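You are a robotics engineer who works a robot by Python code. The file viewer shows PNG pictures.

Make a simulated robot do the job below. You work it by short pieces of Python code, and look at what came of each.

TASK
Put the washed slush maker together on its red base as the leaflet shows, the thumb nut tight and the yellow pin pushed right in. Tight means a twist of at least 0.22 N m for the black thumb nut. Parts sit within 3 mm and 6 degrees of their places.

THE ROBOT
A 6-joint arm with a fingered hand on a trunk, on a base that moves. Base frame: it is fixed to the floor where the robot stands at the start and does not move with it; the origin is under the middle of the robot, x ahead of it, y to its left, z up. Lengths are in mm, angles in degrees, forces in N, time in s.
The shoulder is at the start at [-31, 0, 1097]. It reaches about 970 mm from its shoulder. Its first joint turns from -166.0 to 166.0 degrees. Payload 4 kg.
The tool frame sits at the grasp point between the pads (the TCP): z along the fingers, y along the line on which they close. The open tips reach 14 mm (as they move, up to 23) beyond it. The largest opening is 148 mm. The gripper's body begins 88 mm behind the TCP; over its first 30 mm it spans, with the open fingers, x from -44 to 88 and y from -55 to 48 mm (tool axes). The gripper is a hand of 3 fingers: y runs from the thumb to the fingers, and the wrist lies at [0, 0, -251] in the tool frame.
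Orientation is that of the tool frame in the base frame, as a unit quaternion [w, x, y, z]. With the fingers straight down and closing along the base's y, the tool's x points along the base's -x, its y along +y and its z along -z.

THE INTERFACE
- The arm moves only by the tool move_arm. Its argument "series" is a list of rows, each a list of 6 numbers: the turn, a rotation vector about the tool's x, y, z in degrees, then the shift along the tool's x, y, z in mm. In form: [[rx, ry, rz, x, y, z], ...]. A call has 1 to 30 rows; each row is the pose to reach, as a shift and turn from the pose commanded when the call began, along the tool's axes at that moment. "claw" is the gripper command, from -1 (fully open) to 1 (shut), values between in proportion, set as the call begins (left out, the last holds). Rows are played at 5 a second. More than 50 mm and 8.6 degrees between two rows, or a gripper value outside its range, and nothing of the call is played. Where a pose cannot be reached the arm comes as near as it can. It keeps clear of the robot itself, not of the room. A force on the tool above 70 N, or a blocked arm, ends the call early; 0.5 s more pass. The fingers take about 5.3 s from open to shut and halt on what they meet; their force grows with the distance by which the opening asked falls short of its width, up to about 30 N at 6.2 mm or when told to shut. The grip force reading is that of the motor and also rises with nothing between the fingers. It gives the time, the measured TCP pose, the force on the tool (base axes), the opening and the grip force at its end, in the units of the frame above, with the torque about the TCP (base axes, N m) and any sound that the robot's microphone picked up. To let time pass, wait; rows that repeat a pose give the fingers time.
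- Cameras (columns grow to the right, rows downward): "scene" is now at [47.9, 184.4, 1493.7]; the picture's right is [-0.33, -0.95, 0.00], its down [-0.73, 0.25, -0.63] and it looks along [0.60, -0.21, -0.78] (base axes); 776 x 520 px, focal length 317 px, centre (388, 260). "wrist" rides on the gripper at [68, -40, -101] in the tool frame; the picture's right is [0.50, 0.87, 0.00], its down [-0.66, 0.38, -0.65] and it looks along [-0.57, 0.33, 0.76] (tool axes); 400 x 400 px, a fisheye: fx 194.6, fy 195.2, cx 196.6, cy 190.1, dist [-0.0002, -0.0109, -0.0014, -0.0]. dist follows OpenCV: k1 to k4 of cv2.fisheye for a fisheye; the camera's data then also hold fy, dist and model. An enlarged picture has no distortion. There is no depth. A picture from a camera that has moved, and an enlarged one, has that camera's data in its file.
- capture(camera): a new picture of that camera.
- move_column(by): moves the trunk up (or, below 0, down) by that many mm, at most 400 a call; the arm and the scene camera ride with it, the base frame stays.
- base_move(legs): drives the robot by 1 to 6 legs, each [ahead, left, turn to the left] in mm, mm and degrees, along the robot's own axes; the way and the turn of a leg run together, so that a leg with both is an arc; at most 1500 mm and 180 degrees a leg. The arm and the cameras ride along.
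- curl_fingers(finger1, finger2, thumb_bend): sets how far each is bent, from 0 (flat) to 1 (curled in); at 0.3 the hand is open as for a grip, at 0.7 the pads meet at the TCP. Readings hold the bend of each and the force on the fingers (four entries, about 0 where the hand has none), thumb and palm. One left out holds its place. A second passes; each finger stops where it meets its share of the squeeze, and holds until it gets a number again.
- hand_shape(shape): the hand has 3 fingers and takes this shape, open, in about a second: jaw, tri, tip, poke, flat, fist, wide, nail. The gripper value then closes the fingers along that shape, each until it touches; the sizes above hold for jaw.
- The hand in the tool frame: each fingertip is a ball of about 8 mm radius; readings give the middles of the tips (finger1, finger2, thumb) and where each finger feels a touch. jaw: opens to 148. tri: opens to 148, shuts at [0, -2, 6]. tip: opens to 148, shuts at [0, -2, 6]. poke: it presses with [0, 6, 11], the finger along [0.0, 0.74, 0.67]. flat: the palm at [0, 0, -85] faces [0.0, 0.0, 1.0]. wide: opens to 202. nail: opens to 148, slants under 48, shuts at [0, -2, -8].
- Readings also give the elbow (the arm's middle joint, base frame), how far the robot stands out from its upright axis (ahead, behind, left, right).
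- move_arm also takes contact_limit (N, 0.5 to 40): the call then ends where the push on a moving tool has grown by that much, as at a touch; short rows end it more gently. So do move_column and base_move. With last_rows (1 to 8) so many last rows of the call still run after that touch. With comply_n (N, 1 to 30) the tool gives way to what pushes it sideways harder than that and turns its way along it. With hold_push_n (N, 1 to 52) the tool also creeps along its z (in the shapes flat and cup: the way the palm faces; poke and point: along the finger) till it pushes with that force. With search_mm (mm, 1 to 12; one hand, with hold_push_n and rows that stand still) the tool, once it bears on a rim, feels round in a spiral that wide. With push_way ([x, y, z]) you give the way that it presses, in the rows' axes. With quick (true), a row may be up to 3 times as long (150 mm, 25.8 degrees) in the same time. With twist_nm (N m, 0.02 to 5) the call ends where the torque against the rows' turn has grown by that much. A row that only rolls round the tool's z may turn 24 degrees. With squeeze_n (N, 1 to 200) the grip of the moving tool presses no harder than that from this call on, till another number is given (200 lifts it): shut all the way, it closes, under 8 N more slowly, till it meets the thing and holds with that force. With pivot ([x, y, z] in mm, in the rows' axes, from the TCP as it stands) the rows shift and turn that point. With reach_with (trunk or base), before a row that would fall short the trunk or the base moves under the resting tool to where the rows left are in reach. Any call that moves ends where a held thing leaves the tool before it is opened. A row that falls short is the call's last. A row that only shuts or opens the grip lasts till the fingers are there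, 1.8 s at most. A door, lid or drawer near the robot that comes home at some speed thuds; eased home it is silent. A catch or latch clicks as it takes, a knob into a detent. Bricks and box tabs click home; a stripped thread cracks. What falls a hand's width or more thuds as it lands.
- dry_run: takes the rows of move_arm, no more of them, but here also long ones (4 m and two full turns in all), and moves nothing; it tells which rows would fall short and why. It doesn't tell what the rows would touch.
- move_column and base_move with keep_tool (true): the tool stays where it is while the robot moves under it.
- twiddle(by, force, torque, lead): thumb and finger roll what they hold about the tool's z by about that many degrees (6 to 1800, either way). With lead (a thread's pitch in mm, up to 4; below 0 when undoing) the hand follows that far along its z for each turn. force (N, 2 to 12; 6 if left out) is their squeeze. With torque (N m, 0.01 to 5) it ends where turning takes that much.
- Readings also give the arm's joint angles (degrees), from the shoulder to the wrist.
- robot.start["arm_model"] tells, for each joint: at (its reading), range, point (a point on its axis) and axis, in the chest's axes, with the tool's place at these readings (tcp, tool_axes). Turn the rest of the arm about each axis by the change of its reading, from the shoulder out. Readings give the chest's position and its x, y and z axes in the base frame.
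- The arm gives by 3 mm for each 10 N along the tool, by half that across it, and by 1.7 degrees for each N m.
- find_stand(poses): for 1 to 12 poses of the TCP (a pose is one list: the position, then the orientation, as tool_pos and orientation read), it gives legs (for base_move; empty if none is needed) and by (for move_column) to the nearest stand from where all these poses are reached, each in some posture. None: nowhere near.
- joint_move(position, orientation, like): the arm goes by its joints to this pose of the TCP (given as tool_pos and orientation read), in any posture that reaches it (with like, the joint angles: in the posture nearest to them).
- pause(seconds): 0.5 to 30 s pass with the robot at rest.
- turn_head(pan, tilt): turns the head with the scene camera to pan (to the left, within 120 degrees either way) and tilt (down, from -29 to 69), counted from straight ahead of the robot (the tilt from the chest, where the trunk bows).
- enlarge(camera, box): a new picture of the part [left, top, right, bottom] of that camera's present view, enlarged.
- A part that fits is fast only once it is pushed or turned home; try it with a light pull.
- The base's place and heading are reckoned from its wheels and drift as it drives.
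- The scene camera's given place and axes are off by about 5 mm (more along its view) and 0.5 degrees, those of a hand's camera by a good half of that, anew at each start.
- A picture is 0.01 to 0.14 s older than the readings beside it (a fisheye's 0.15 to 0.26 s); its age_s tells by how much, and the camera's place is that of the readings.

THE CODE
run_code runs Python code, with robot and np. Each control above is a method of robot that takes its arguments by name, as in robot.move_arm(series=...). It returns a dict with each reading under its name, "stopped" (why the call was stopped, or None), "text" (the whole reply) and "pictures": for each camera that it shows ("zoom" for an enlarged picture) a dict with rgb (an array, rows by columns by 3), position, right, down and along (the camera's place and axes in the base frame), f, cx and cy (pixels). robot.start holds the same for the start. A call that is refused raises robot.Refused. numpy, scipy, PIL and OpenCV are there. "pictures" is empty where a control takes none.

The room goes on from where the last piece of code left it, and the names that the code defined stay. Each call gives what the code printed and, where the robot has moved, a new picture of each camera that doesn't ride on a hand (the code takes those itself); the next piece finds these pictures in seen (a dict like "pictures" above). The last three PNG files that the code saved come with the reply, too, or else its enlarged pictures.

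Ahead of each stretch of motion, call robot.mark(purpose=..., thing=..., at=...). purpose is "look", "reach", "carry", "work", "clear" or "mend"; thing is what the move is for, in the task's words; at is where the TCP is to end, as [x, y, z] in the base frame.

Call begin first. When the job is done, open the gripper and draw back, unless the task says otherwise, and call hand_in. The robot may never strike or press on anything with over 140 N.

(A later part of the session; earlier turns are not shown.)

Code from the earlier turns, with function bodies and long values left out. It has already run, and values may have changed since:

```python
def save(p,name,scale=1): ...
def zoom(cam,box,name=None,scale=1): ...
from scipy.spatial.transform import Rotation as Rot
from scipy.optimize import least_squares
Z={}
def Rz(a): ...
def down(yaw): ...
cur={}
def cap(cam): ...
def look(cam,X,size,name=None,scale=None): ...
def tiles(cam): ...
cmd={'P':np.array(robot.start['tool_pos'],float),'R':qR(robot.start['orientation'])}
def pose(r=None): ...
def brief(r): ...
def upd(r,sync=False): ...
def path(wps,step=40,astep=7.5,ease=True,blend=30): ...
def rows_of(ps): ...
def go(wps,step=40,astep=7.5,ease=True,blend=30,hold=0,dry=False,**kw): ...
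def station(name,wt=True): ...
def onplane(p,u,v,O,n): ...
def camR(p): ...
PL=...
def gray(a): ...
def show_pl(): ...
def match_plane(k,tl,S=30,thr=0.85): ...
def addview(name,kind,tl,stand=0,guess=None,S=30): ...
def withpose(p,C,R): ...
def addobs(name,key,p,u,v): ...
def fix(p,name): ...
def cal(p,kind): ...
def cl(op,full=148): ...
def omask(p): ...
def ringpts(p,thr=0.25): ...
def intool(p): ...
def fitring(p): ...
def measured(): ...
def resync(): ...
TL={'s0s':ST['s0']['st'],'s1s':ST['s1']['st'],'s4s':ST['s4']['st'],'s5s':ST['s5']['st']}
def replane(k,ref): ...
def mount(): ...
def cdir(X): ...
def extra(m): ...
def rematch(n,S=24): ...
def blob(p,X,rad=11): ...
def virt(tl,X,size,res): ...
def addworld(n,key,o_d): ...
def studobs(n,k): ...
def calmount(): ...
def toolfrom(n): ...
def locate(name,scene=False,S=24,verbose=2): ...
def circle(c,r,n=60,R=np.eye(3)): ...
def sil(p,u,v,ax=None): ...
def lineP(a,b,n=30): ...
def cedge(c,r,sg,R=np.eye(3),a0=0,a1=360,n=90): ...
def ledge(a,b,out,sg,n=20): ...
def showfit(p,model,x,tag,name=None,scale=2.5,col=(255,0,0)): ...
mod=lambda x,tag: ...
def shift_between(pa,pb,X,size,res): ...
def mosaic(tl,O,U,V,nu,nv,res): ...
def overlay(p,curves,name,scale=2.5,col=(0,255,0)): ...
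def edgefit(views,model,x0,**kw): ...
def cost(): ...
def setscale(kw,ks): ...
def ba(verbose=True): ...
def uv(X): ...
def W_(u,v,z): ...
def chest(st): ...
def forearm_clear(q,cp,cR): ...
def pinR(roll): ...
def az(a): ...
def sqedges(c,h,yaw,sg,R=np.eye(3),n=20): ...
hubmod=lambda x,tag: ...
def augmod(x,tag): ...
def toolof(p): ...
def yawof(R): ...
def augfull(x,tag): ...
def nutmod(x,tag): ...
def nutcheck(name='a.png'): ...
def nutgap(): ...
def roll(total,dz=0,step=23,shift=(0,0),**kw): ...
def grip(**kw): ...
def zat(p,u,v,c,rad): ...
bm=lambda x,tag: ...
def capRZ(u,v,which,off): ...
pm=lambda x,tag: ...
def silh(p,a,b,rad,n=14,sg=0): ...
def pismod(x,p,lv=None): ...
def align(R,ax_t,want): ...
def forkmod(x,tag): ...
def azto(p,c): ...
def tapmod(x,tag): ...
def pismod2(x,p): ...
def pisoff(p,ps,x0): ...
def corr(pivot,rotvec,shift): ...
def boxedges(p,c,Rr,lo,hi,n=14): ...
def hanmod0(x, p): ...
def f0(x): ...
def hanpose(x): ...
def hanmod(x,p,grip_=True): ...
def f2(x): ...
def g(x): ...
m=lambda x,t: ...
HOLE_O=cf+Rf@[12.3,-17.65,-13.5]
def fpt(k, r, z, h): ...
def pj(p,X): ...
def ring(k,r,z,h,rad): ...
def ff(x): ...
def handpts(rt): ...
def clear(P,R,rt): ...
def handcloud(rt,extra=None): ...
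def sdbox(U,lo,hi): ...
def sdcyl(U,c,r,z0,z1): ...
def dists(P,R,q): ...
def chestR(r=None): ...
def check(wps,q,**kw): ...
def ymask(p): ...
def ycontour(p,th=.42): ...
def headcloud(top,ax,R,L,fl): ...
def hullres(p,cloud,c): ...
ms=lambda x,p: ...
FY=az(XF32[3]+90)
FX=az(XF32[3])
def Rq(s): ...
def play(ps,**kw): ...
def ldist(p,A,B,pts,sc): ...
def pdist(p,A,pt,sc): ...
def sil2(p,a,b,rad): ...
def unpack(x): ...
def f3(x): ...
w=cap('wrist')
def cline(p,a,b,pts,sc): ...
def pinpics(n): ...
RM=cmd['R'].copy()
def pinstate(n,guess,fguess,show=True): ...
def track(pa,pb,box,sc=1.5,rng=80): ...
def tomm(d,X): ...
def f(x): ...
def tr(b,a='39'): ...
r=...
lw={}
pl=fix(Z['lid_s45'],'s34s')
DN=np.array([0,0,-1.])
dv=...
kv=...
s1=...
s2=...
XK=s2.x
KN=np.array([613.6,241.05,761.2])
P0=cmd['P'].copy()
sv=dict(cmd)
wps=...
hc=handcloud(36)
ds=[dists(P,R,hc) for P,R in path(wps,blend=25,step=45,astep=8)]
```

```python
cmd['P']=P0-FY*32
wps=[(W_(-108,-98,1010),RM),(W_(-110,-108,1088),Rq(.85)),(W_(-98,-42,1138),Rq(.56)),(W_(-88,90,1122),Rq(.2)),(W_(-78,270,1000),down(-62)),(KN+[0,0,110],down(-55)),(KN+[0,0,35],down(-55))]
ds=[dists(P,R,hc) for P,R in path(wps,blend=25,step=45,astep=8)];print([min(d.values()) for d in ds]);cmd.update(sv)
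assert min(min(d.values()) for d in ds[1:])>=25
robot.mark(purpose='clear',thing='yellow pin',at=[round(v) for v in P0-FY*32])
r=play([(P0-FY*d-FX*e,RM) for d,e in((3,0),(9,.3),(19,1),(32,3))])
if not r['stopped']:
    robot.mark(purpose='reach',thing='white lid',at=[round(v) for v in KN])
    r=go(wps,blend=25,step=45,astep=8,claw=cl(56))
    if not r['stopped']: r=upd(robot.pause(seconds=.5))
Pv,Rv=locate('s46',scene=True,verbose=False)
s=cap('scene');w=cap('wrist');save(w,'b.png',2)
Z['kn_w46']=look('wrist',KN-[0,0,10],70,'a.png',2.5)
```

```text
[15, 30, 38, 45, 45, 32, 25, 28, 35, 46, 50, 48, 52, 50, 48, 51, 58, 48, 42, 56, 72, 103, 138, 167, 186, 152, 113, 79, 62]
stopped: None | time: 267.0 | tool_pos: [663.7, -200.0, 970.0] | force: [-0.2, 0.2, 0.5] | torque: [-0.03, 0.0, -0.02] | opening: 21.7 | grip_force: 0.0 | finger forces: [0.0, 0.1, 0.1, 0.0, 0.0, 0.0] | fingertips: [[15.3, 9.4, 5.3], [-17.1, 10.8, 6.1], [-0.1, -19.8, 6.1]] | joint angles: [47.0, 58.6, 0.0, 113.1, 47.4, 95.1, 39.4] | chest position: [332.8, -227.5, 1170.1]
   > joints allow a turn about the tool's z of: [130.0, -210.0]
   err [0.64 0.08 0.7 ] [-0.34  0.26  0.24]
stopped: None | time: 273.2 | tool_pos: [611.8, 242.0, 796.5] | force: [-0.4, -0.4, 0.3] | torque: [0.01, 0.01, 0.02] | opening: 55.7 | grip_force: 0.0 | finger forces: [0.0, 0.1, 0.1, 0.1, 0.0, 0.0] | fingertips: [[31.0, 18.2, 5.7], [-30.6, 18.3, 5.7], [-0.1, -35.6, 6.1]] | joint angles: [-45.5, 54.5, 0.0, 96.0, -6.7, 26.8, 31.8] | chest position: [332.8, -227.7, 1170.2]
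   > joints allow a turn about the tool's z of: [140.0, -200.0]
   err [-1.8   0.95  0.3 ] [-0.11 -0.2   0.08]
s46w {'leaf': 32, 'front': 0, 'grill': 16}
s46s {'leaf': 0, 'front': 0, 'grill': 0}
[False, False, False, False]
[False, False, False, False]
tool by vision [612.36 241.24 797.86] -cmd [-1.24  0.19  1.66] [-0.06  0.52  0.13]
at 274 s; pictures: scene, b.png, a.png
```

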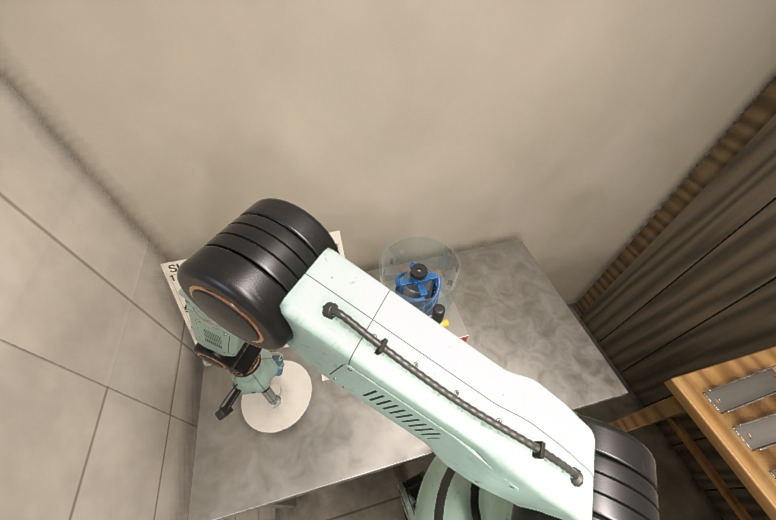

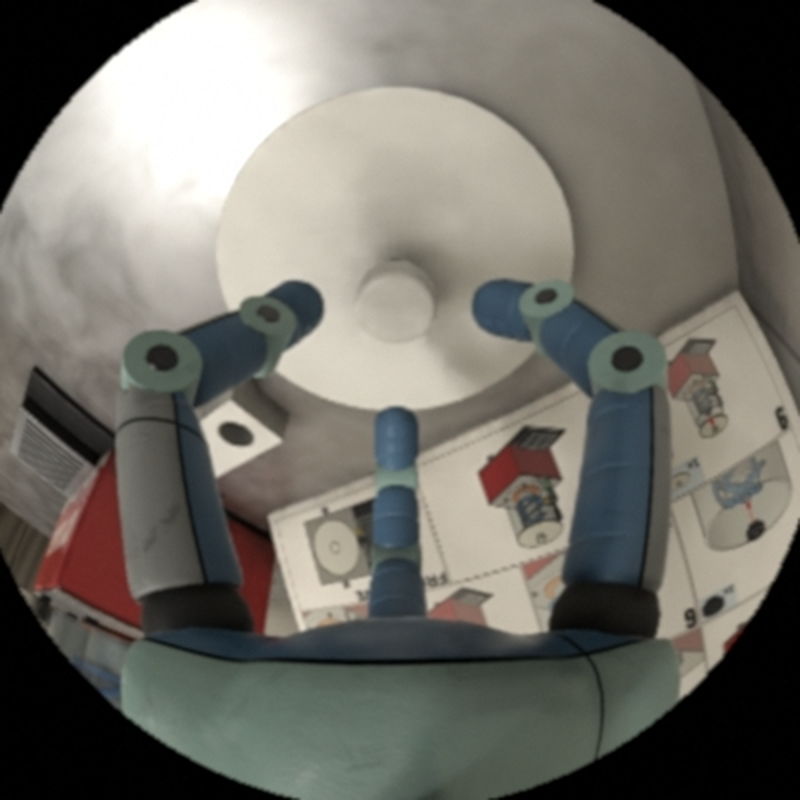

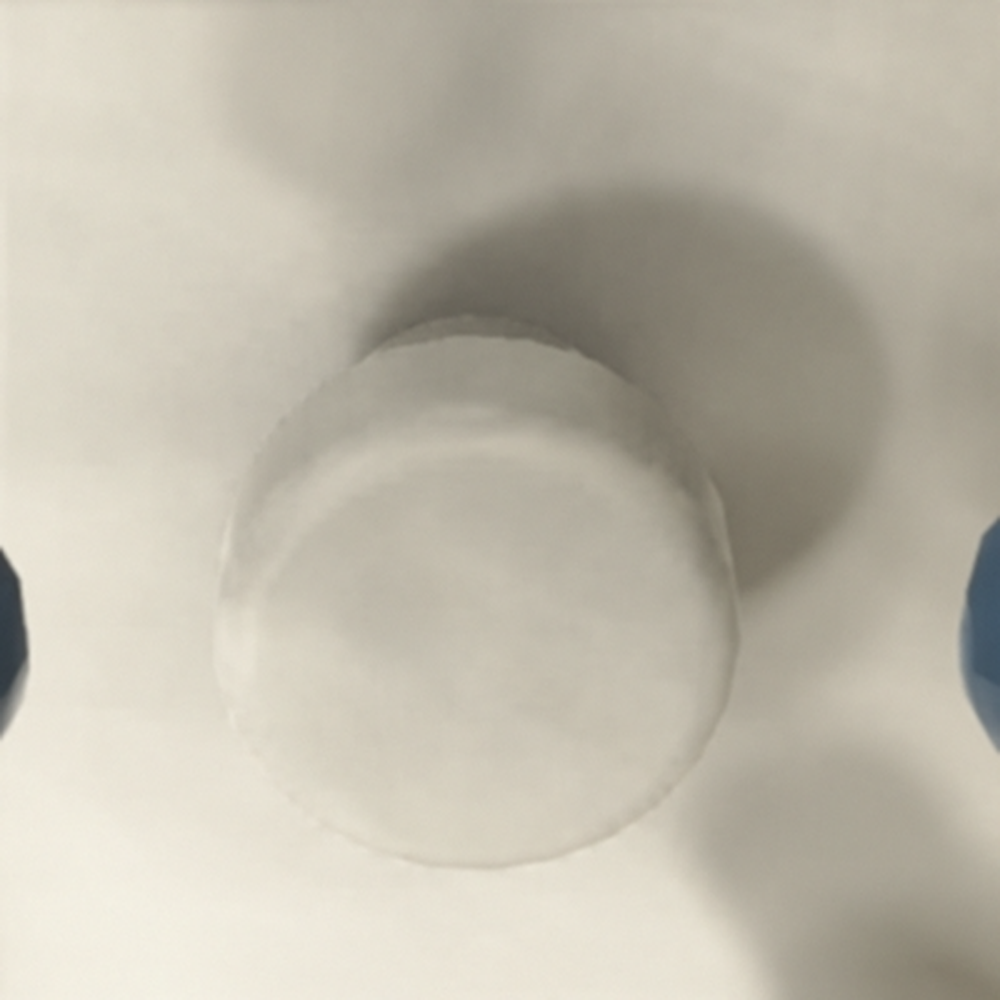

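```python
pk=fix(Z['kn_w46'],'s46w');kc=np.array([(213,640),(740,630),(480,868),(476,335),(330,828),(650,810),(376,352),(577,351),(711,477),(232,510)])/2.5
s2=least_squares(lambda x:np.concatenate([hullres(p,headcloud(x[:3],DN,x[3],x[4],1.5),c)*w_ for (p,c),w_ in zip(kv+[(pk,kc)],[1,1,1,1,.6])]),XK);print(s2.x,s2.fun[-10:])
s3=least_squares(lambda x:np.r_[hullres(pk,headcloud(x[:3],DN,s2.x[3],s2.x[4],1.5),kc),(x[2]-s2.x[2])*3],s2.x[:3]);print(s3.x,s3.fun,'in tool',Rv.T@(s3.x-Pv))
KN=s3.x.copy()
assert np.linalg.norm(KN-XK[:3])<3
P1,R1=corr(Pv,[0.05,-0.25,0],KN-[0,0,.5]-Pv)
r=go([(P1+[0,0,15],R1),(P1,R1)],step=14,blend=6)
r=grip(claw=1,squeeze_n=12)
w=cap('wrist');save(w,'b.png',2);Z['kn_h0']=zoom('wrist',[155,125,245,215],'a.png',2.5)
```

```text
[613.28 240.22 762.58  17.    11.7 ] [ 1.39 -0.91  0.63  0.55  1.02 -0.05  1.36  0.69 -0.46  1.15]
[612.89 240.1  763.  ] [ 0.3  -0.21  1.12  0.11  0.83  0.87  0.93  0.98  0.21 -0.09  1.26] in tool [-1.39  0.05 34.85]
stopped: None | time: 275.0 | tool_pos: [613.3, 240.4, 760.4] | force: [0.0, -0.3, -0.2] | torque: [0.02, 0.01, -0.01] | opening: 55.7 | grip_force: 0.0 | finger forces: [0.1, 0.1, 0.0, 0.0, 0.1, 0.0] | fingertips: [[31.0, 18.2, 5.7], [-30.6, 18.3, 5.7], [-0.1, -35.6, 6.1]] | joint angles: [-45.2, 59.0, 0.0, 94.1, -7.3, 24.2, 32.3] | chest position: [332.8, -227.7, 1170.1]
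   > joints allow a turn about the tool's z of: [140.0, -200.0]
   err [-0.83  0.49 -0.45] [-0.    0.1  -0.03]
stopped: None | time: 276.7 | tool_pos: [613.3, 240.4, 760.3] | force: [-1.1, 0.6, -0.5] | torque: [-0.02, -0.02, -0.03] | opening: 28.4 | grip_force: 12.2 | finger forces: [10.7, 10.7, 0.0, 0.0, 10.1, 0.0] | fingertips: [[19.3, 11.5, 6.0], [-18.6, 10.0, 5.5], [0.0, -21.6, 5.0]] | joint angles: [-45.2, 59.0, 0.0, 94.1, -7.3, 24.2, 32.2] | chest position: [332.8, -227.7, 1170.1]
   > mean force: [0.04, 0.19, 0.22]
   > touch: [[14.8, 7.6, 5.4], [-14.0, 8.2, 6.0], [-0.2, -16.1, 5.4]]
   > joints allow a turn about the tool's z of: [140.0, -200.0]
at 277 s; pictures: scene, b.png, a.png
```

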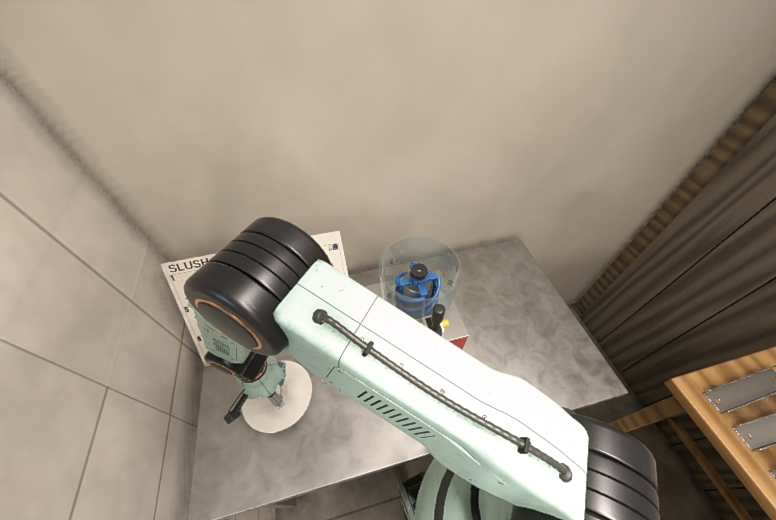

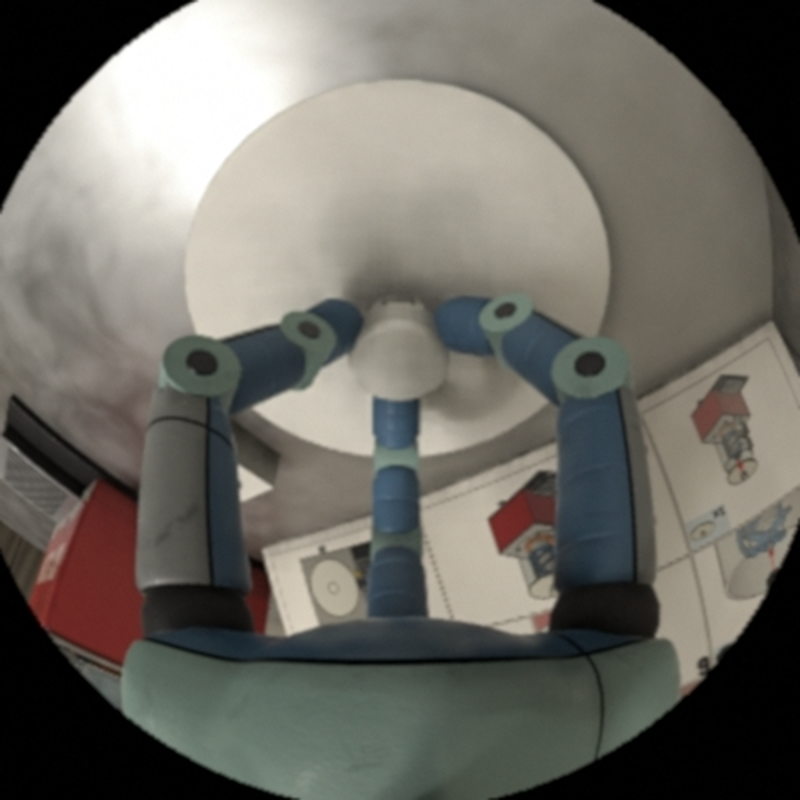

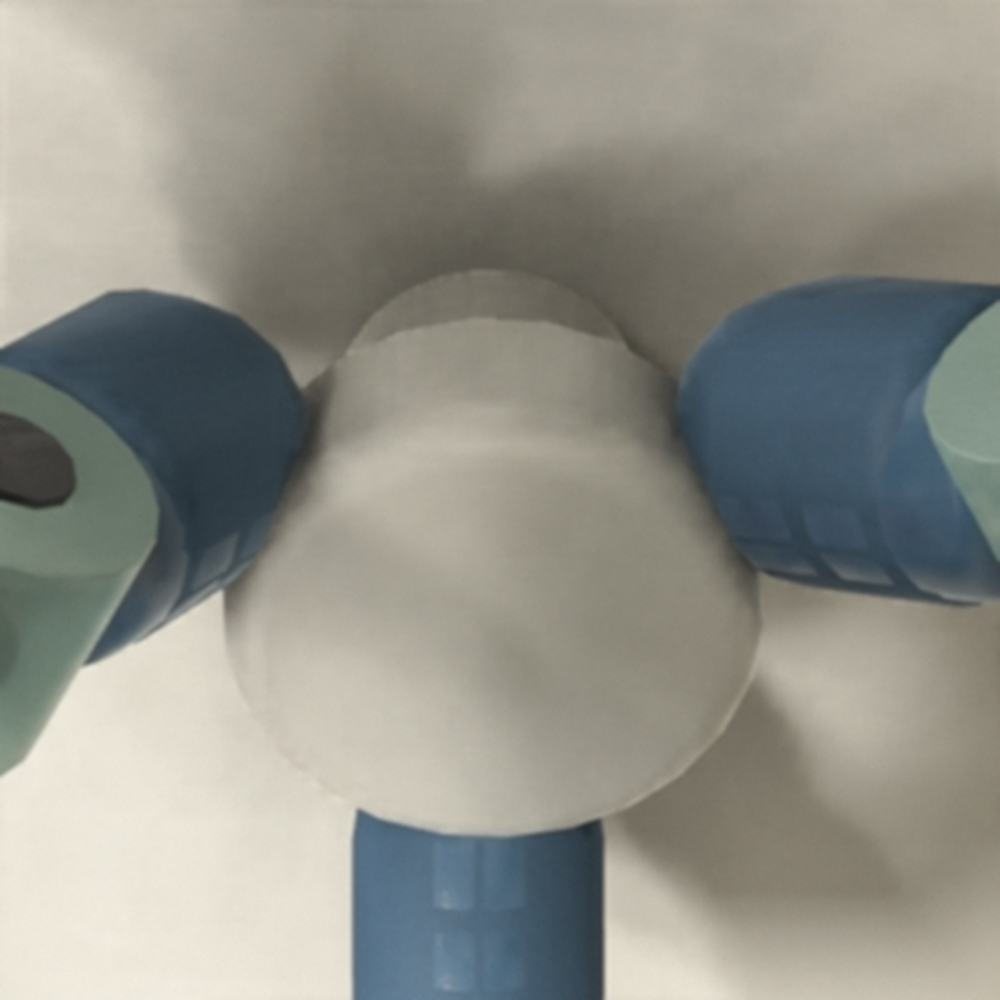

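```python
Z['lid_full0']=cur['wrist']
s=cap('scene');Z['rim_s47']=look('scene',W_(0,0,1040),190,'a.png',1.5)
pr=fix(Z['rim_s47'],'s34s')
m=lambda x,t:[cedge([x[0],x[1],x[2]],85,0,a0=-75,a1=100,n=80)]
xr=edgefit([(pr,pr)],m,[*W_(.5,-.2,1048.5)],ranges=(5,3,2),prior=[5,5,.05]);print(uv(xr))
overlay(pr,[cedge(xr,85,0,n=150)[0],cedge(xr,80,0,n=150)[0],cedge(W_(0,0,1031),3,0,n=20)[0]],'a.png',1.5,(255,0,0))
L=PL['leaf'];print([uv(L['O']+L['U']*a+L['V']*b) for a,b in((0,0),(420,0),(0,300),(420,300))])
lidc=np.array([[87*np.cos(t),87*np.sin(t),z] for t in np.linspace(0,6.28,40) for z in(28,41)])
P0=cmd['P'].copy();R0=cmd['R'].copy();sv=dict(cmd);cmd['P']=P0+[0,0,36]
wps=[(W_(-66,345,900),Rz(-4)@R0),(W_(-42,215,1075),Rz(-14)@R0),(W_(-12,110,1128),Rz(-26)@R0),(W_(.6,10,1122),Rz(-35)@R0),(W_(.6,-.3,1101),Rz(-35)@R0)]
check(wps,handcloud(22,lidc),blend=25);cmd.update(sv)
```

```text
fit [ 753.61 -116.25 1048.5 ] n 48 med px 0.21
[   0.37   -0.97 1048.5 ]
[array([209.89, 558.44, 986.42]), array([211.18, 138.45, 987.88]), array([ 59.97, 557.08, 726.57]), array([ 61.26, 137.08, 728.03])]
[-70. 371. 811.] {'bowl': 223, 'han': 302, 'tap': 276, 'mach': 183, 'tab': 49} [-45.  52.   0.  98.  -7.  27.  32.] 0.0
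[-69. 363. 838.] {'bowl': 206, 'han': 296, 'tap': 262, 'mach': 175, 'tab': 76} [-44.  48.   0. 100.  -6.  29.  32.] 0.0
[-67. 353. 874.] {'bowl': 189, 'han': 289, 'tap': 247, 'mach': 165, 'tab': 112} [-44.  43.   0. 103.  -6.  31.  32.] 0.0
[-65. 338. 908.] {'bowl': 173, 'han': 265, 'tap': 232, 'mach': 150, 'tab': 146} [-43.  38.   0. 105.  -5.  34.  32.] 0.0
[-61. 317. 938.] {'bowl': 151, 'han': 235, 'tap': 211, 'mach': 132, 'tab': 176} [-41.  33.   0. 108.  -5.  36.  31.] 0.0
[-57. 294. 968.] {'bowl': 128, 'han': 207, 'tap': 190, 'mach': 122, 'tab': 206} [-39.  29.   0. 110.  -4.  38.  30.] 0.0
[-53. 272. 998.] {'bowl': 106, 'han': 181, 'tap': 168, 'mach': 123, 'tab': 236} [-36.  24.   0. 111.  -4.  41.  29.] 0.0
[ -48.  250. 1028.] {'bowl': 83, 'han': 160, 'tap': 146, 'mach': 134, 'tab': 266} [-34.  20.   0. 112.  -3.  45.  28.] 0.0
[ -44.  228. 1058.] {'bowl': 61, 'han': 140, 'tap': 129, 'mach': 154, 'tab': 296} [-32.  16.   0. 113.  -3.  48.  27.] 0.0
[ -38.  201. 1081.] {'bowl': 33, 'han': 116, 'tap': 114, 'mach': 173, 'tab': 320} [-28.  12.   0. 113.  -3.  51.  26.] 0.0
[ -29.  169. 1098.] {'bowl': 8, 'han': 90, 'tap': 102, 'mach': 189, 'tab': 336} [-24.  10.   0. 113.  -2.  53.  25.] 0.0
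[ -20.  137. 1114.] {'bowl': 24, 'han': 68, 'tap': 100, 'mach': 205, 'tab': 353} [-19.   8.   0. 113.  -2.  56.  24.] 0.0
[ -12.  103. 1126.] {'bowl': 36, 'han': 50, 'tap': 102, 'mach': 216, 'tab': 364} [-15.   6.   0. 113.  -1.  57.  22.] 0.0
[  -7.   67. 1125.] {'bowl': 35, 'han': 34, 'tap': 99, 'mach': 216, 'tab': 364} [ -9.   5.   0. 114.  -1.  57.  20.] 0.0
[  -2.   30. 1123.] {'bowl': 33, 'han': 25, 'tap': 97, 'mach': 213, 'tab': 361} [ -4.   5.   0. 114.  -1.  57.  18.] 0.0
[   0.    7. 1114.] {'bowl': 23, 'han': 17, 'tap': 87, 'mach': 204, 'tab': 352} [ -0.   6.   0. 115.  -0.  55.  16.] 0.0
[   1.   -0. 1101.] {'bowl': 11, 'han': 13, 'tap': 75, 'mach': 192, 'tab': 339} [  1.   7.   0. 116.  -0.  53.  15.] 0.0
at 277 s; pictures: a.png
```

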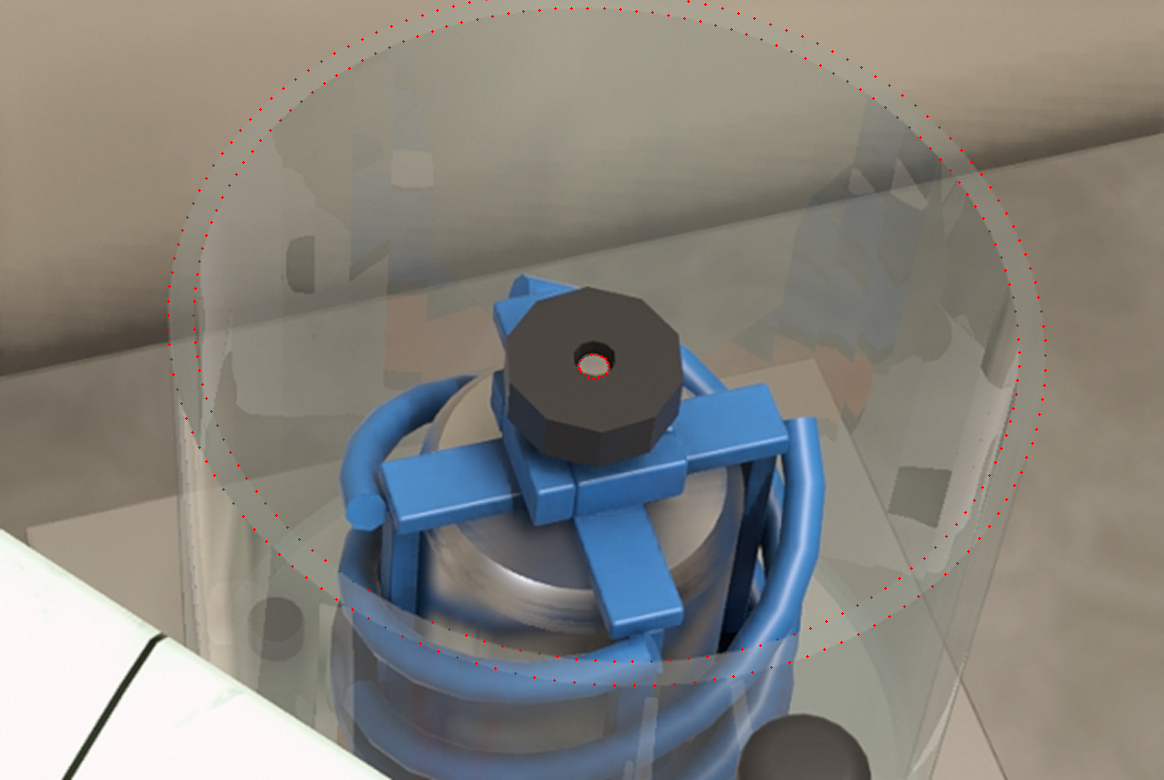

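```python
RIM=xr.copy()
cmd['P']=P0+[0,0,36]
wps=[(W_(-66,345,900),Rz(-4)@R0),(W_(-42,228,1108),Rz(-14)@R0),(W_(-12,120,1132),Rz(-26)@R0),(W_(.6,10,1122),Rz(-35)@R0),(W_(.4,-1,1101),Rz(-35)@R0)]
hc=handcloud(22,lidc);print([min(dists(P,R,hc).values()) for P,R in path(wps,blend=25)]);cmd.update(sv)
robot.mark(purpose='carry',thing='white lid',at=[round(v) for v in W_(.4,-1,1081)])
r=play([(P0+[0,0,z],R0) for z in (3,10,21,36)])
if not r['stopped'] and r['opening']>25:
    r=go(wps,blend=25)
    if not r['stopped']: r=upd(robot.pause(seconds=.5));brief(r)
Pv,Rv=locate('s48',scene=True,verbose=False)
s=cap('scene');w=cap('wrist');save(w,'b.png',2);Z['lid_full1']=w
Z['rim_s48']=look('scene',W_(0,0,1055),200,'a.png',1.5)
```

```text
[50, 78, 115, 149, 136, 133, 114, 95, 75, 53, 31, 36, 40, 37, 26, 17, 11]
stopped: None | time: 278.0 | tool_pos: [612.1, 242.2, 797.0] | force: [-0.9, -0.3, -1.4] | torque: [0.03, 0.03, 0.0] | opening: 28.3 | grip_force: 11.9 | finger forces: [10.4, 10.5, 0.0, 0.0, 9.7, 0.0] | fingertips: [[19.3, 11.5, 6.0], [-18.6, 10.0, 5.5], [0.0, -21.6, 5.0]] | joint angles: [-45.5, 54.2, 0.0, 96.5, -6.7, 26.6, 31.8] | chest position: [332.9, -227.6, 1170.1]
   > touch: [[14.5, 8.6, 5.7], [-13.7, 7.6, 6.3], [-0.5, -16.6, 5.5]]
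   > joints allow a turn about the tool's z of: [140.0, -200.0]
   err [-2.03  2.29  0.15] [-0.    0.1  -0.03]
stopped: None | time: 281.8 | tool_pos: [753.9, -115.1, 1099.9] | force: [0.5, 0.5, -1.0] | torque: [-0.01, 0.02, 0.0] | opening: 28.3 | grip_force: 11.4 | finger forces: [10.8, 10.7, 0.0, 0.1, 9.5, 0.1] | fingertips: [[19.3, 11.5, 6.0], [-17.6, 11.1, 6.5], [0.0, -21.6, 5.0]] | joint angles: [0.3, 6.6, 0.0, 116.4, -0.3, 53.0, 15.2] | chest position: [332.9, -227.6, 1170.1]
   > touch: [[15.6, 8.2, 6.4], [-14.6, 8.2, 6.4], [0.3, -15.0, 6.2]]
   > joints allow a turn about the tool's z of: [150.0, -180.0]
   err [ 0.26  1.17 -1.1 ] [-0.14  0.15 -0.08]
stopped: None | time: 282.3 | tool_pos: [753.9, -114.7, 1100.3] | force: [1.0, -0.4, -1.7] | torque: [-0.01, 0.04, 0.03] | opening: 28.3 | grip_force: 11.5 | finger forces: [10.8, 10.9, 0.0, 0.0, 9.5, 0.0] | fingertips: [[19.3, 11.5, 6.0], [-17.6, 11.1, 6.5], [0.0, -21.6, 5.0]] | joint angles: [0.2, 6.6, 0.0, 116.3, -0.5, 53.0, 15.4] | chest position: [332.9, -227.7, 1170.1]
   > mean force: [-0.07, -0.17, -1.58]
   > touch: [[15.0, 8.0, 6.1], [-14.6, 7.6, 5.9], [-0.3, -16.1, 6.2]]
s48w {'leaf': 30, 'front': 0, 'grill': 0}
s48s {'leaf': 109, 'front': 23, 'grill': 18}
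[False, False, False, False]
[False, False, False, False]
tool by vision [ 753.75 -114.58 1100.25] -cmd [ 0.11  1.7  -0.75] [-0.18  0.08  0.05]
at 282 s; pictures: scene, b.png, a.png
```

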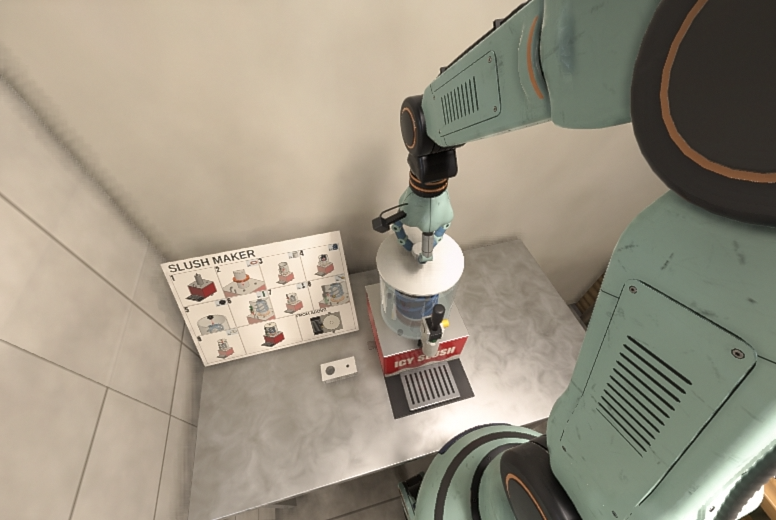

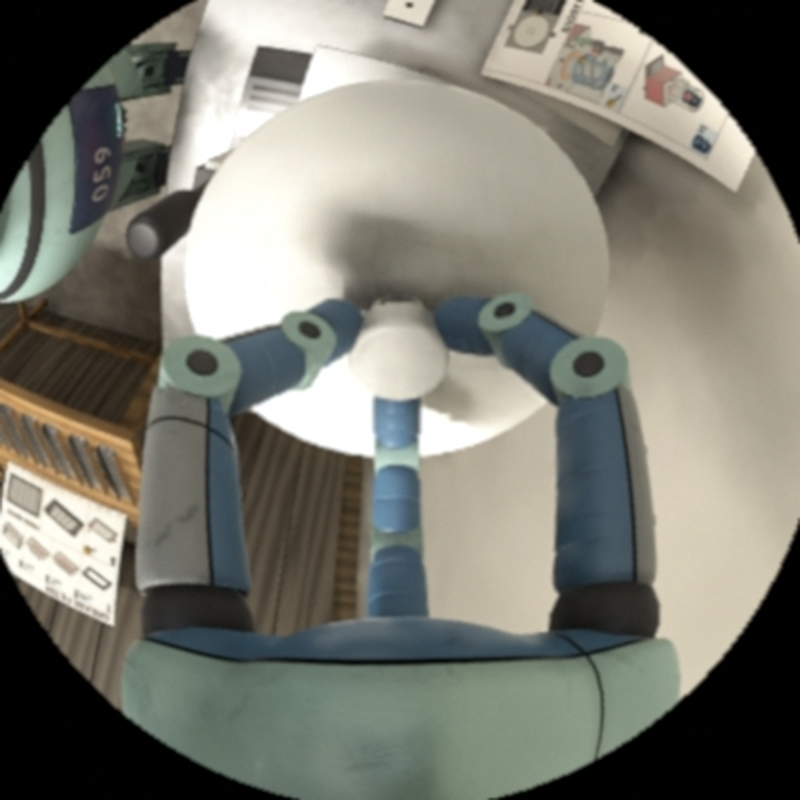

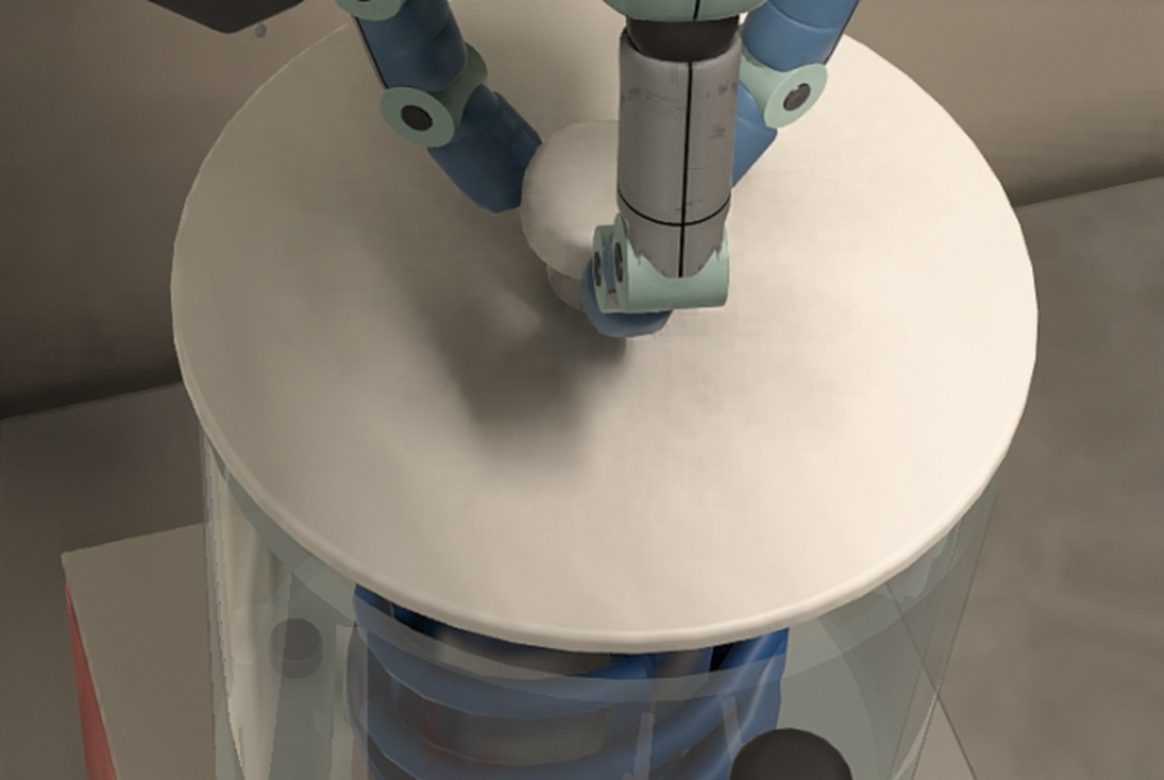

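```python
pr=fix(Z['rim_s48'],'s48s');pv=virt([fix(t,'s48w') for t in TL['s48w']],Pv-[0,0,29]+az(120)*25,260,.3)
def lpose(x): return np.array(x[:3]),Rot.from_rotvec(np.radians([x[3],x[4],0])).as_matrix()
def lm(x,t):
    c,Rr=lpose(x)
    if t=='w': return [cedge(c-Rr[:,2]*.5,x[5],0,Rr,a0,a1,n) for a0,a1,n in((30,210,90),(272,292,12),(310,330,12))]
    return [cedge(c-Rr[:,2]*.5,x[5],0,Rr,a0,a1,n) for a0,a1,n in((-85,-35,30),(45,95,30))]+[cedge(c-Rr[:,2]*x[6],x[5],-1,Rr,120,250,60)]
xl=edgefit([(pv,'w'),(pr,'s')],lm,[*(Pv-[0,0,28.5]),0,0,86.8,4],ranges=(8,4,2.5),prior=[9,9,9,3,3,.3,1]);print(uv(xl[:3]),xl[:3]-RIM,'in tool',Rv.T@(xl[:3]-Pv))
overlay(pv,[e[0] for e in lm(xl,'w')],'b.png',1.2,(255,0,0));overlay(pr,[e[0] for e in lm(xl,'s')]+[cedge(RIM,85,0,a0=110,a1=260)[0],cedge(RIM,80,0,a0=110,a1=260)[0]],'a.png',1.5,(255,0,0))
```

```text
fit [ 753.85 -114.39 1073.1    -0.67   -0.22   86.95    4.08] n 236 med px 0.24
[   0.95    0.81 1073.1 ] [ 0.24  1.86 24.6 ] in tool [ 0.32  0.02 27.15]
at 282 s; pictures: b.png, a.png
```

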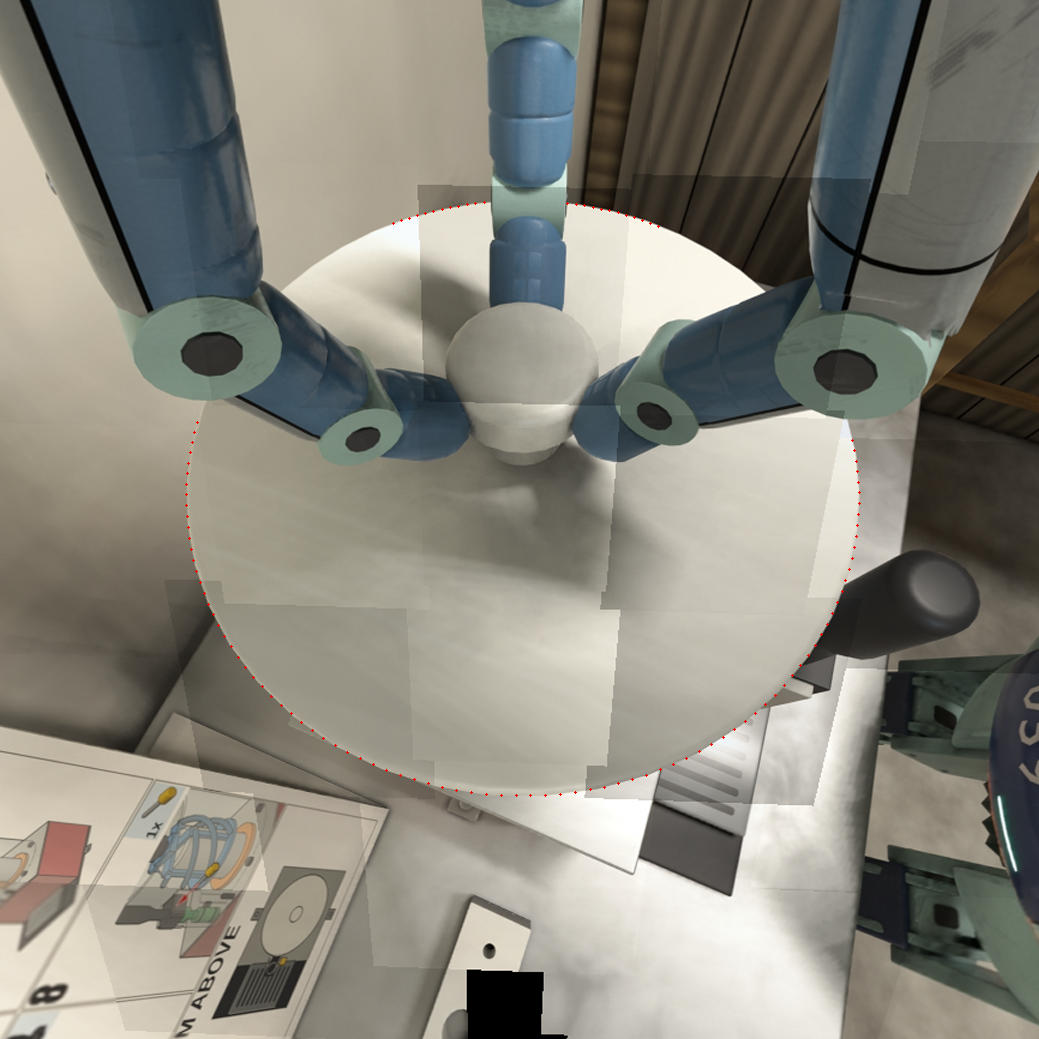

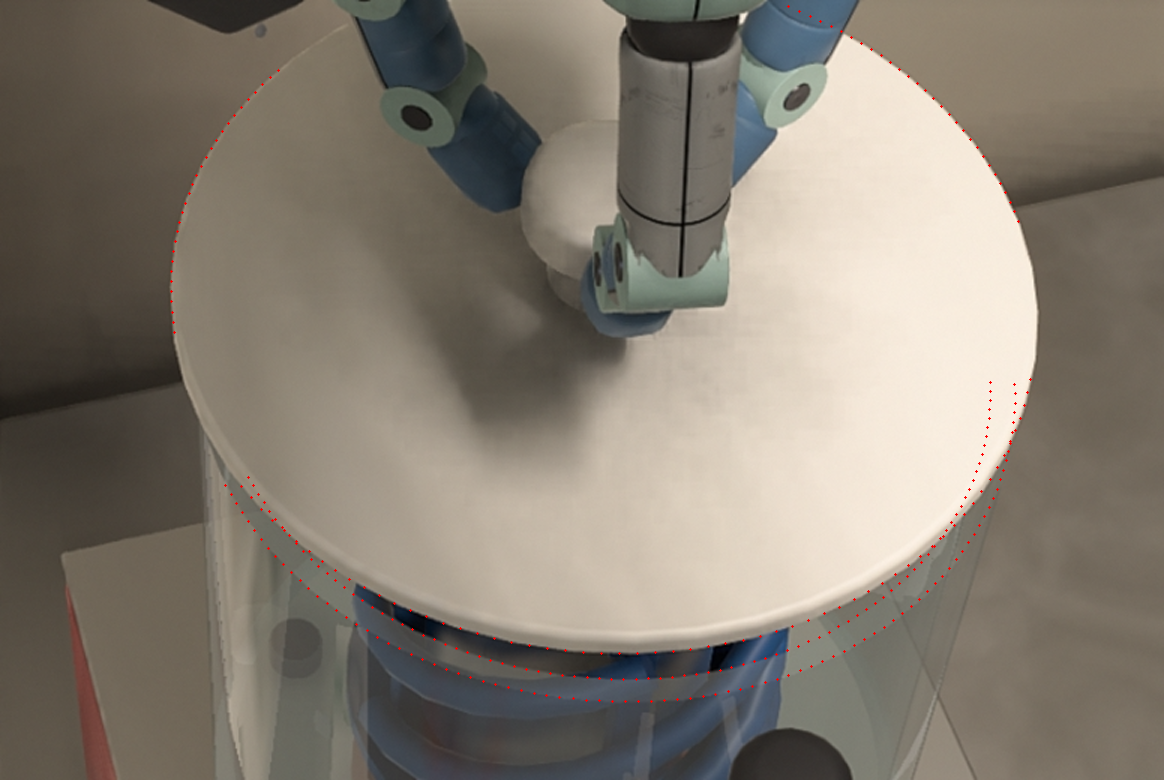

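```python
Z0=cmd['P'][2];Zm=pose()[0][2]
P1,R1=corr(xl[:3],[0.5,0.15,0],np.array([-.2,-1.7,-7]))
ps_=[(cmd['P']+(P1-cmd['P'])*.5,R1)]+[(P1-[0,0,d],R1) for d in (0,3,6,8.5,10.5,12,13,14,15,16,16,16,16)]
r=play(ps_,contact_limit=4)
if r['stopped']: r=upd(robot.pause(seconds=.5));brief(r)
print('sank',Zm-pose()[0][2])
Pv,Rv=locate('s49',scene=True,verbose=False)
s=cap('scene');Z['rim_s49']=look('scene',W_(0,0,1040),210,'a.png',1.5)
pr=fix(Z['rim_s49'],'s49s');pv=virt([fix(t,'s49w') for t in TL['s49w']],Pv-[0,0,29]+az(120)*25,260,.3)
xl2=edgefit([(pv,'w'),(pr,'s')],lm,[*(Pv-[0,0,27.2]),0,0,86.95,4.1],ranges=(8,4,2.5),prior=[9,9,9,3,3,.1,.2]);print(uv(xl2[:3]),xl2[:3]-RIM)
```

```text
stopped: stopped in row 12: the force on the tool changed by as much as was asked; the commanded pose now lies on the row's line, as far along as the tool got | time: 285.1 | tool_pos: [752.6, -115.8, 1080.1] | force: [0.1, 0.2, 0.4] | torque: [-0.01, 0.03, 0.03] | opening: 28.5 | grip_force: 12.0 | finger forces: [11.8, 11.5, 0.0, 0.1, 10.9, 0.1] | fingertips: [[19.3, 11.5, 6.0], [-17.6, 11.1, 6.5], [0.0, -21.6, 5.0]] | joint angles: [0.8, 8.2, 0.0, 118.1, 0.2, 49.4, 14.4] | chest position: [332.7, -227.7, 1170.1]
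   > touch: [[15.0, 8.5, 6.8], [-14.0, 7.9, 5.6], [0.3, -16.4, 5.5]]
   > joints allow a turn about the tool's z of: [150.0, -180.0]
   > stopped in row 12: the force on the tool changed by as much as was asked; the commanded pose now lies on the row's line, as far along as the tool got
   err [0. 0. 0.] [0. 0. 0.]
stopped: None | time: 285.6 | tool_pos: [752.6, -115.8, 1080.1] | force: [-0.4, -0.2, 0.4] | torque: [0.01, -0.02, 0.0] | opening: 28.5 | grip_force: 12.0 | finger forces: [11.6, 11.5, 0.0, 0.0, 10.9, 0.0] | fingertips: [[19.3, 11.5, 6.0], [-17.6, 11.1, 6.5], [0.0, -21.6, 5.0]] | joint angles: [0.8, 8.2, 0.0, 118.1, 0.2, 49.4, 14.4] | chest position: [332.8, -227.7, 1170.1]
   > mean force: [0.21, 0.34, 0.33]
   > touch: [[15.0, 8.8, 6.1], [-14.2, 8.4, 5.6], [0.0, -15.9, 6.0]]
sank 20.200000000000045
s49w {'leaf': 28, 'front': 0, 'grill': 0}
s49s {'leaf': 109, 'front': 23, 'grill': 18}
[False, False, False, False]
[False, False, False, False]
tool by vision [ 754.33 -116.7  1079.9 ] -cmd [ 1.73 -0.9  -0.2 ] [ 0.05 -0.06  0.1 ]
fit [ 754.55 -116.33 1052.77   -0.05   -0.27   87.04    4.09] n 236 med px 0.24
[   1.28   -1.22 1052.77] [ 0.94 -0.07  4.28]
at 286 s; pictures: scene, a.png
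```

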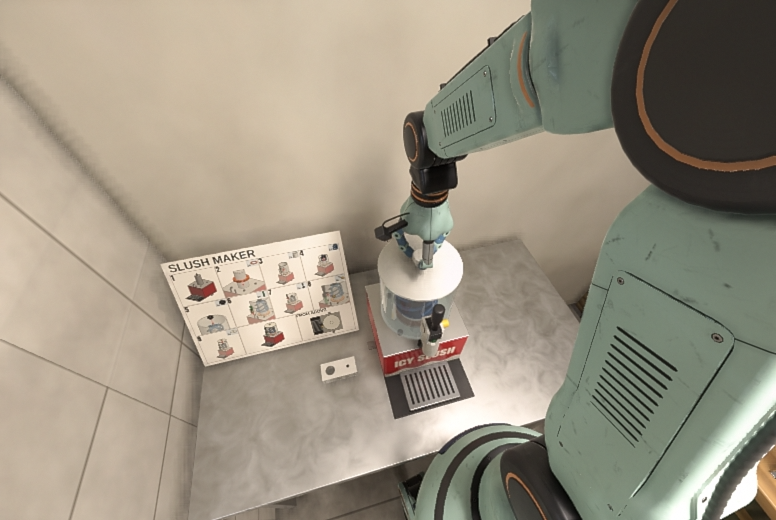

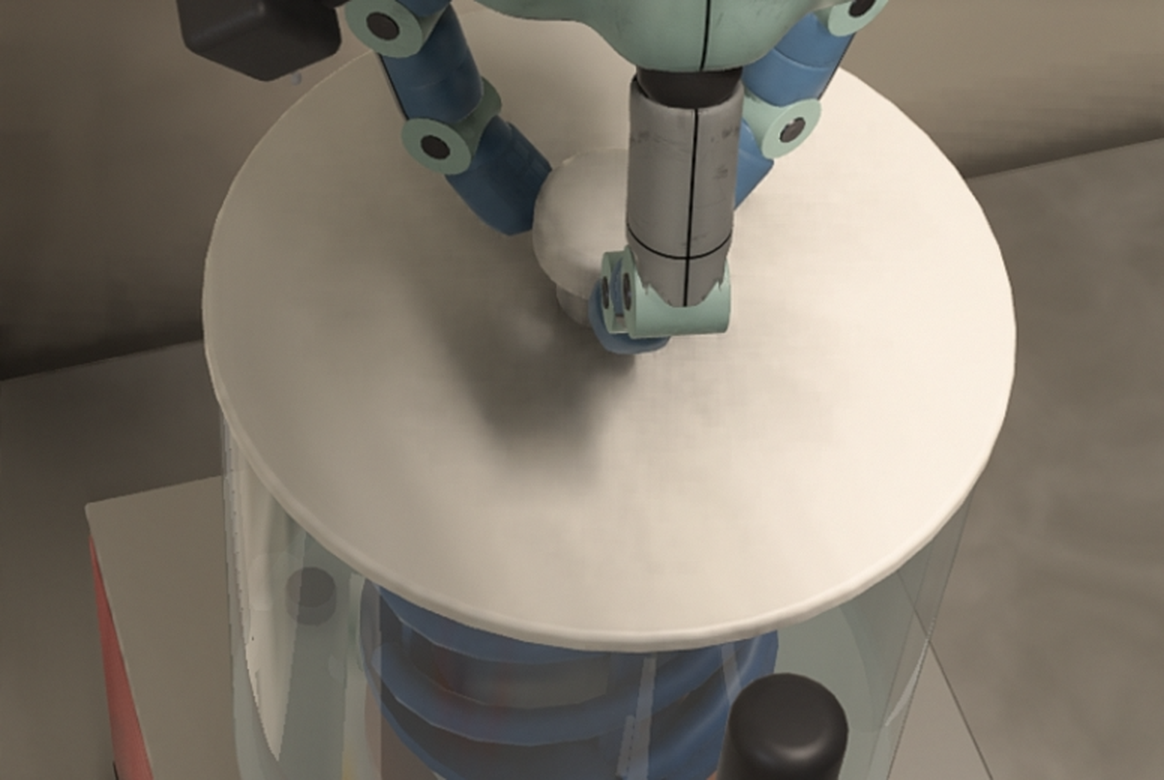

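```python
cmd['P']=Pv.copy();cmd['R']=R1
robot.mark(purpose='clear',thing='white lid',at=[round(v) for v in Pv+[0,0,130]])
r=grip(claw=cl(56))
r=go([(Pv+[0,0,130],R1)],step=30,claw=cl(90),hold=3)
Pv2,Rv2=locate('s50',scene=True,verbose=False)
s=cap('scene');w=cap('wrist')
Z['fin_s']=look('scene',W_(-20,0,970),270,'a.png',1.6)
Z['pin_s50']=look('scene',HOLE_O-FY*25,130,'b.png',1.5);tr('50')
Z['fin_w']=look('wrist',W_(-25,0,1040),260,'c.png',2.5)
```

```text
stopped: None | time: 286.9 | tool_pos: [752.7, -115.8, 1079.9] | force: [-0.4, 0.1, 0.0] | torque: [0.04, -0.02, 0.02] | opening: 56.2 | grip_force: 0.1 | finger forces: [0.1, 0.0, 0.0, 0.1, 0.1, 0.1] | fingertips: [[31.4, 17.7, 5.8], [-30.6, 18.7, 5.5], [0.0, -36.2, 5.4]] | joint angles: [0.8, 8.2, 0.0, 118.1, 0.2, 49.4, 14.4] | chest position: [332.8, -227.7, 1170.1]
   > mean force: [0.13, -0.06, 0.52]
   > joints allow a turn about the tool's z of: [150.0, -180.0]
stopped: None | time: 289.0 | tool_pos: [753.1, -116.1, 1210.8] | force: [-0.4, 0.1, 0.8] | torque: [0.03, -0.01, 0.03] | opening: 89.8 | grip_force: 0.1 | finger forces: [0.0, 0.1, 0.1, 0.1, 0.0, 0.0] | fingertips: [[45.7, 26.1, 6.8], [-45.3, 26.7, 6.0], [-0.1, -52.3, 5.9]] | joint angles: [0.8, 0.1, 0.0, 105.0, 0.1, 70.7, 14.5] | chest position: [332.9, -227.6, 1170.1]
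   > mean force: [-0.32, -0.17, 0.32]
   > joints allow a turn about the tool's z of: [150.0, -180.0]
   err [-1.23  0.6   0.9 ] [-0.24 -0.08  0.  ]
s50w {'leaf': 52, 'front': 0, 'grill': 0}
s50s {'leaf': 109, 'front': 23, 'grill': 18}
[False, False, False, False]
[False, False, False, False]
tool by vision [ 753.44 -116.51 1210.1 ] -cmd [-0.89  0.19  0.2 ] [-0.19 -0.06  0.1 ]
39 50 peg [0.1  0.42] 0.98 [-0.11  0.02]
39 50 left cheek [ 4.   -0.04] 0.95 [-0.22 -0.86]
39 50 cap [2.63 0.88] 0.49 [-0.35 -0.49]
39 50 head end [ 5.22 -1.31] 0.57 [ 0.   -1.29]
39 50 knuckle [ 38.83 -37.82] 0.15 [  6.76 -12.37]
39 50 handle top [ 4.94 -0.42] 0.94 [-0.17 -1.  ]
39 50 tap foot [ 3.8 -0.1] 0.99 [-0.22 -0.93]
at 289 s; pictures: scene, a.png, b.png, c.png
```

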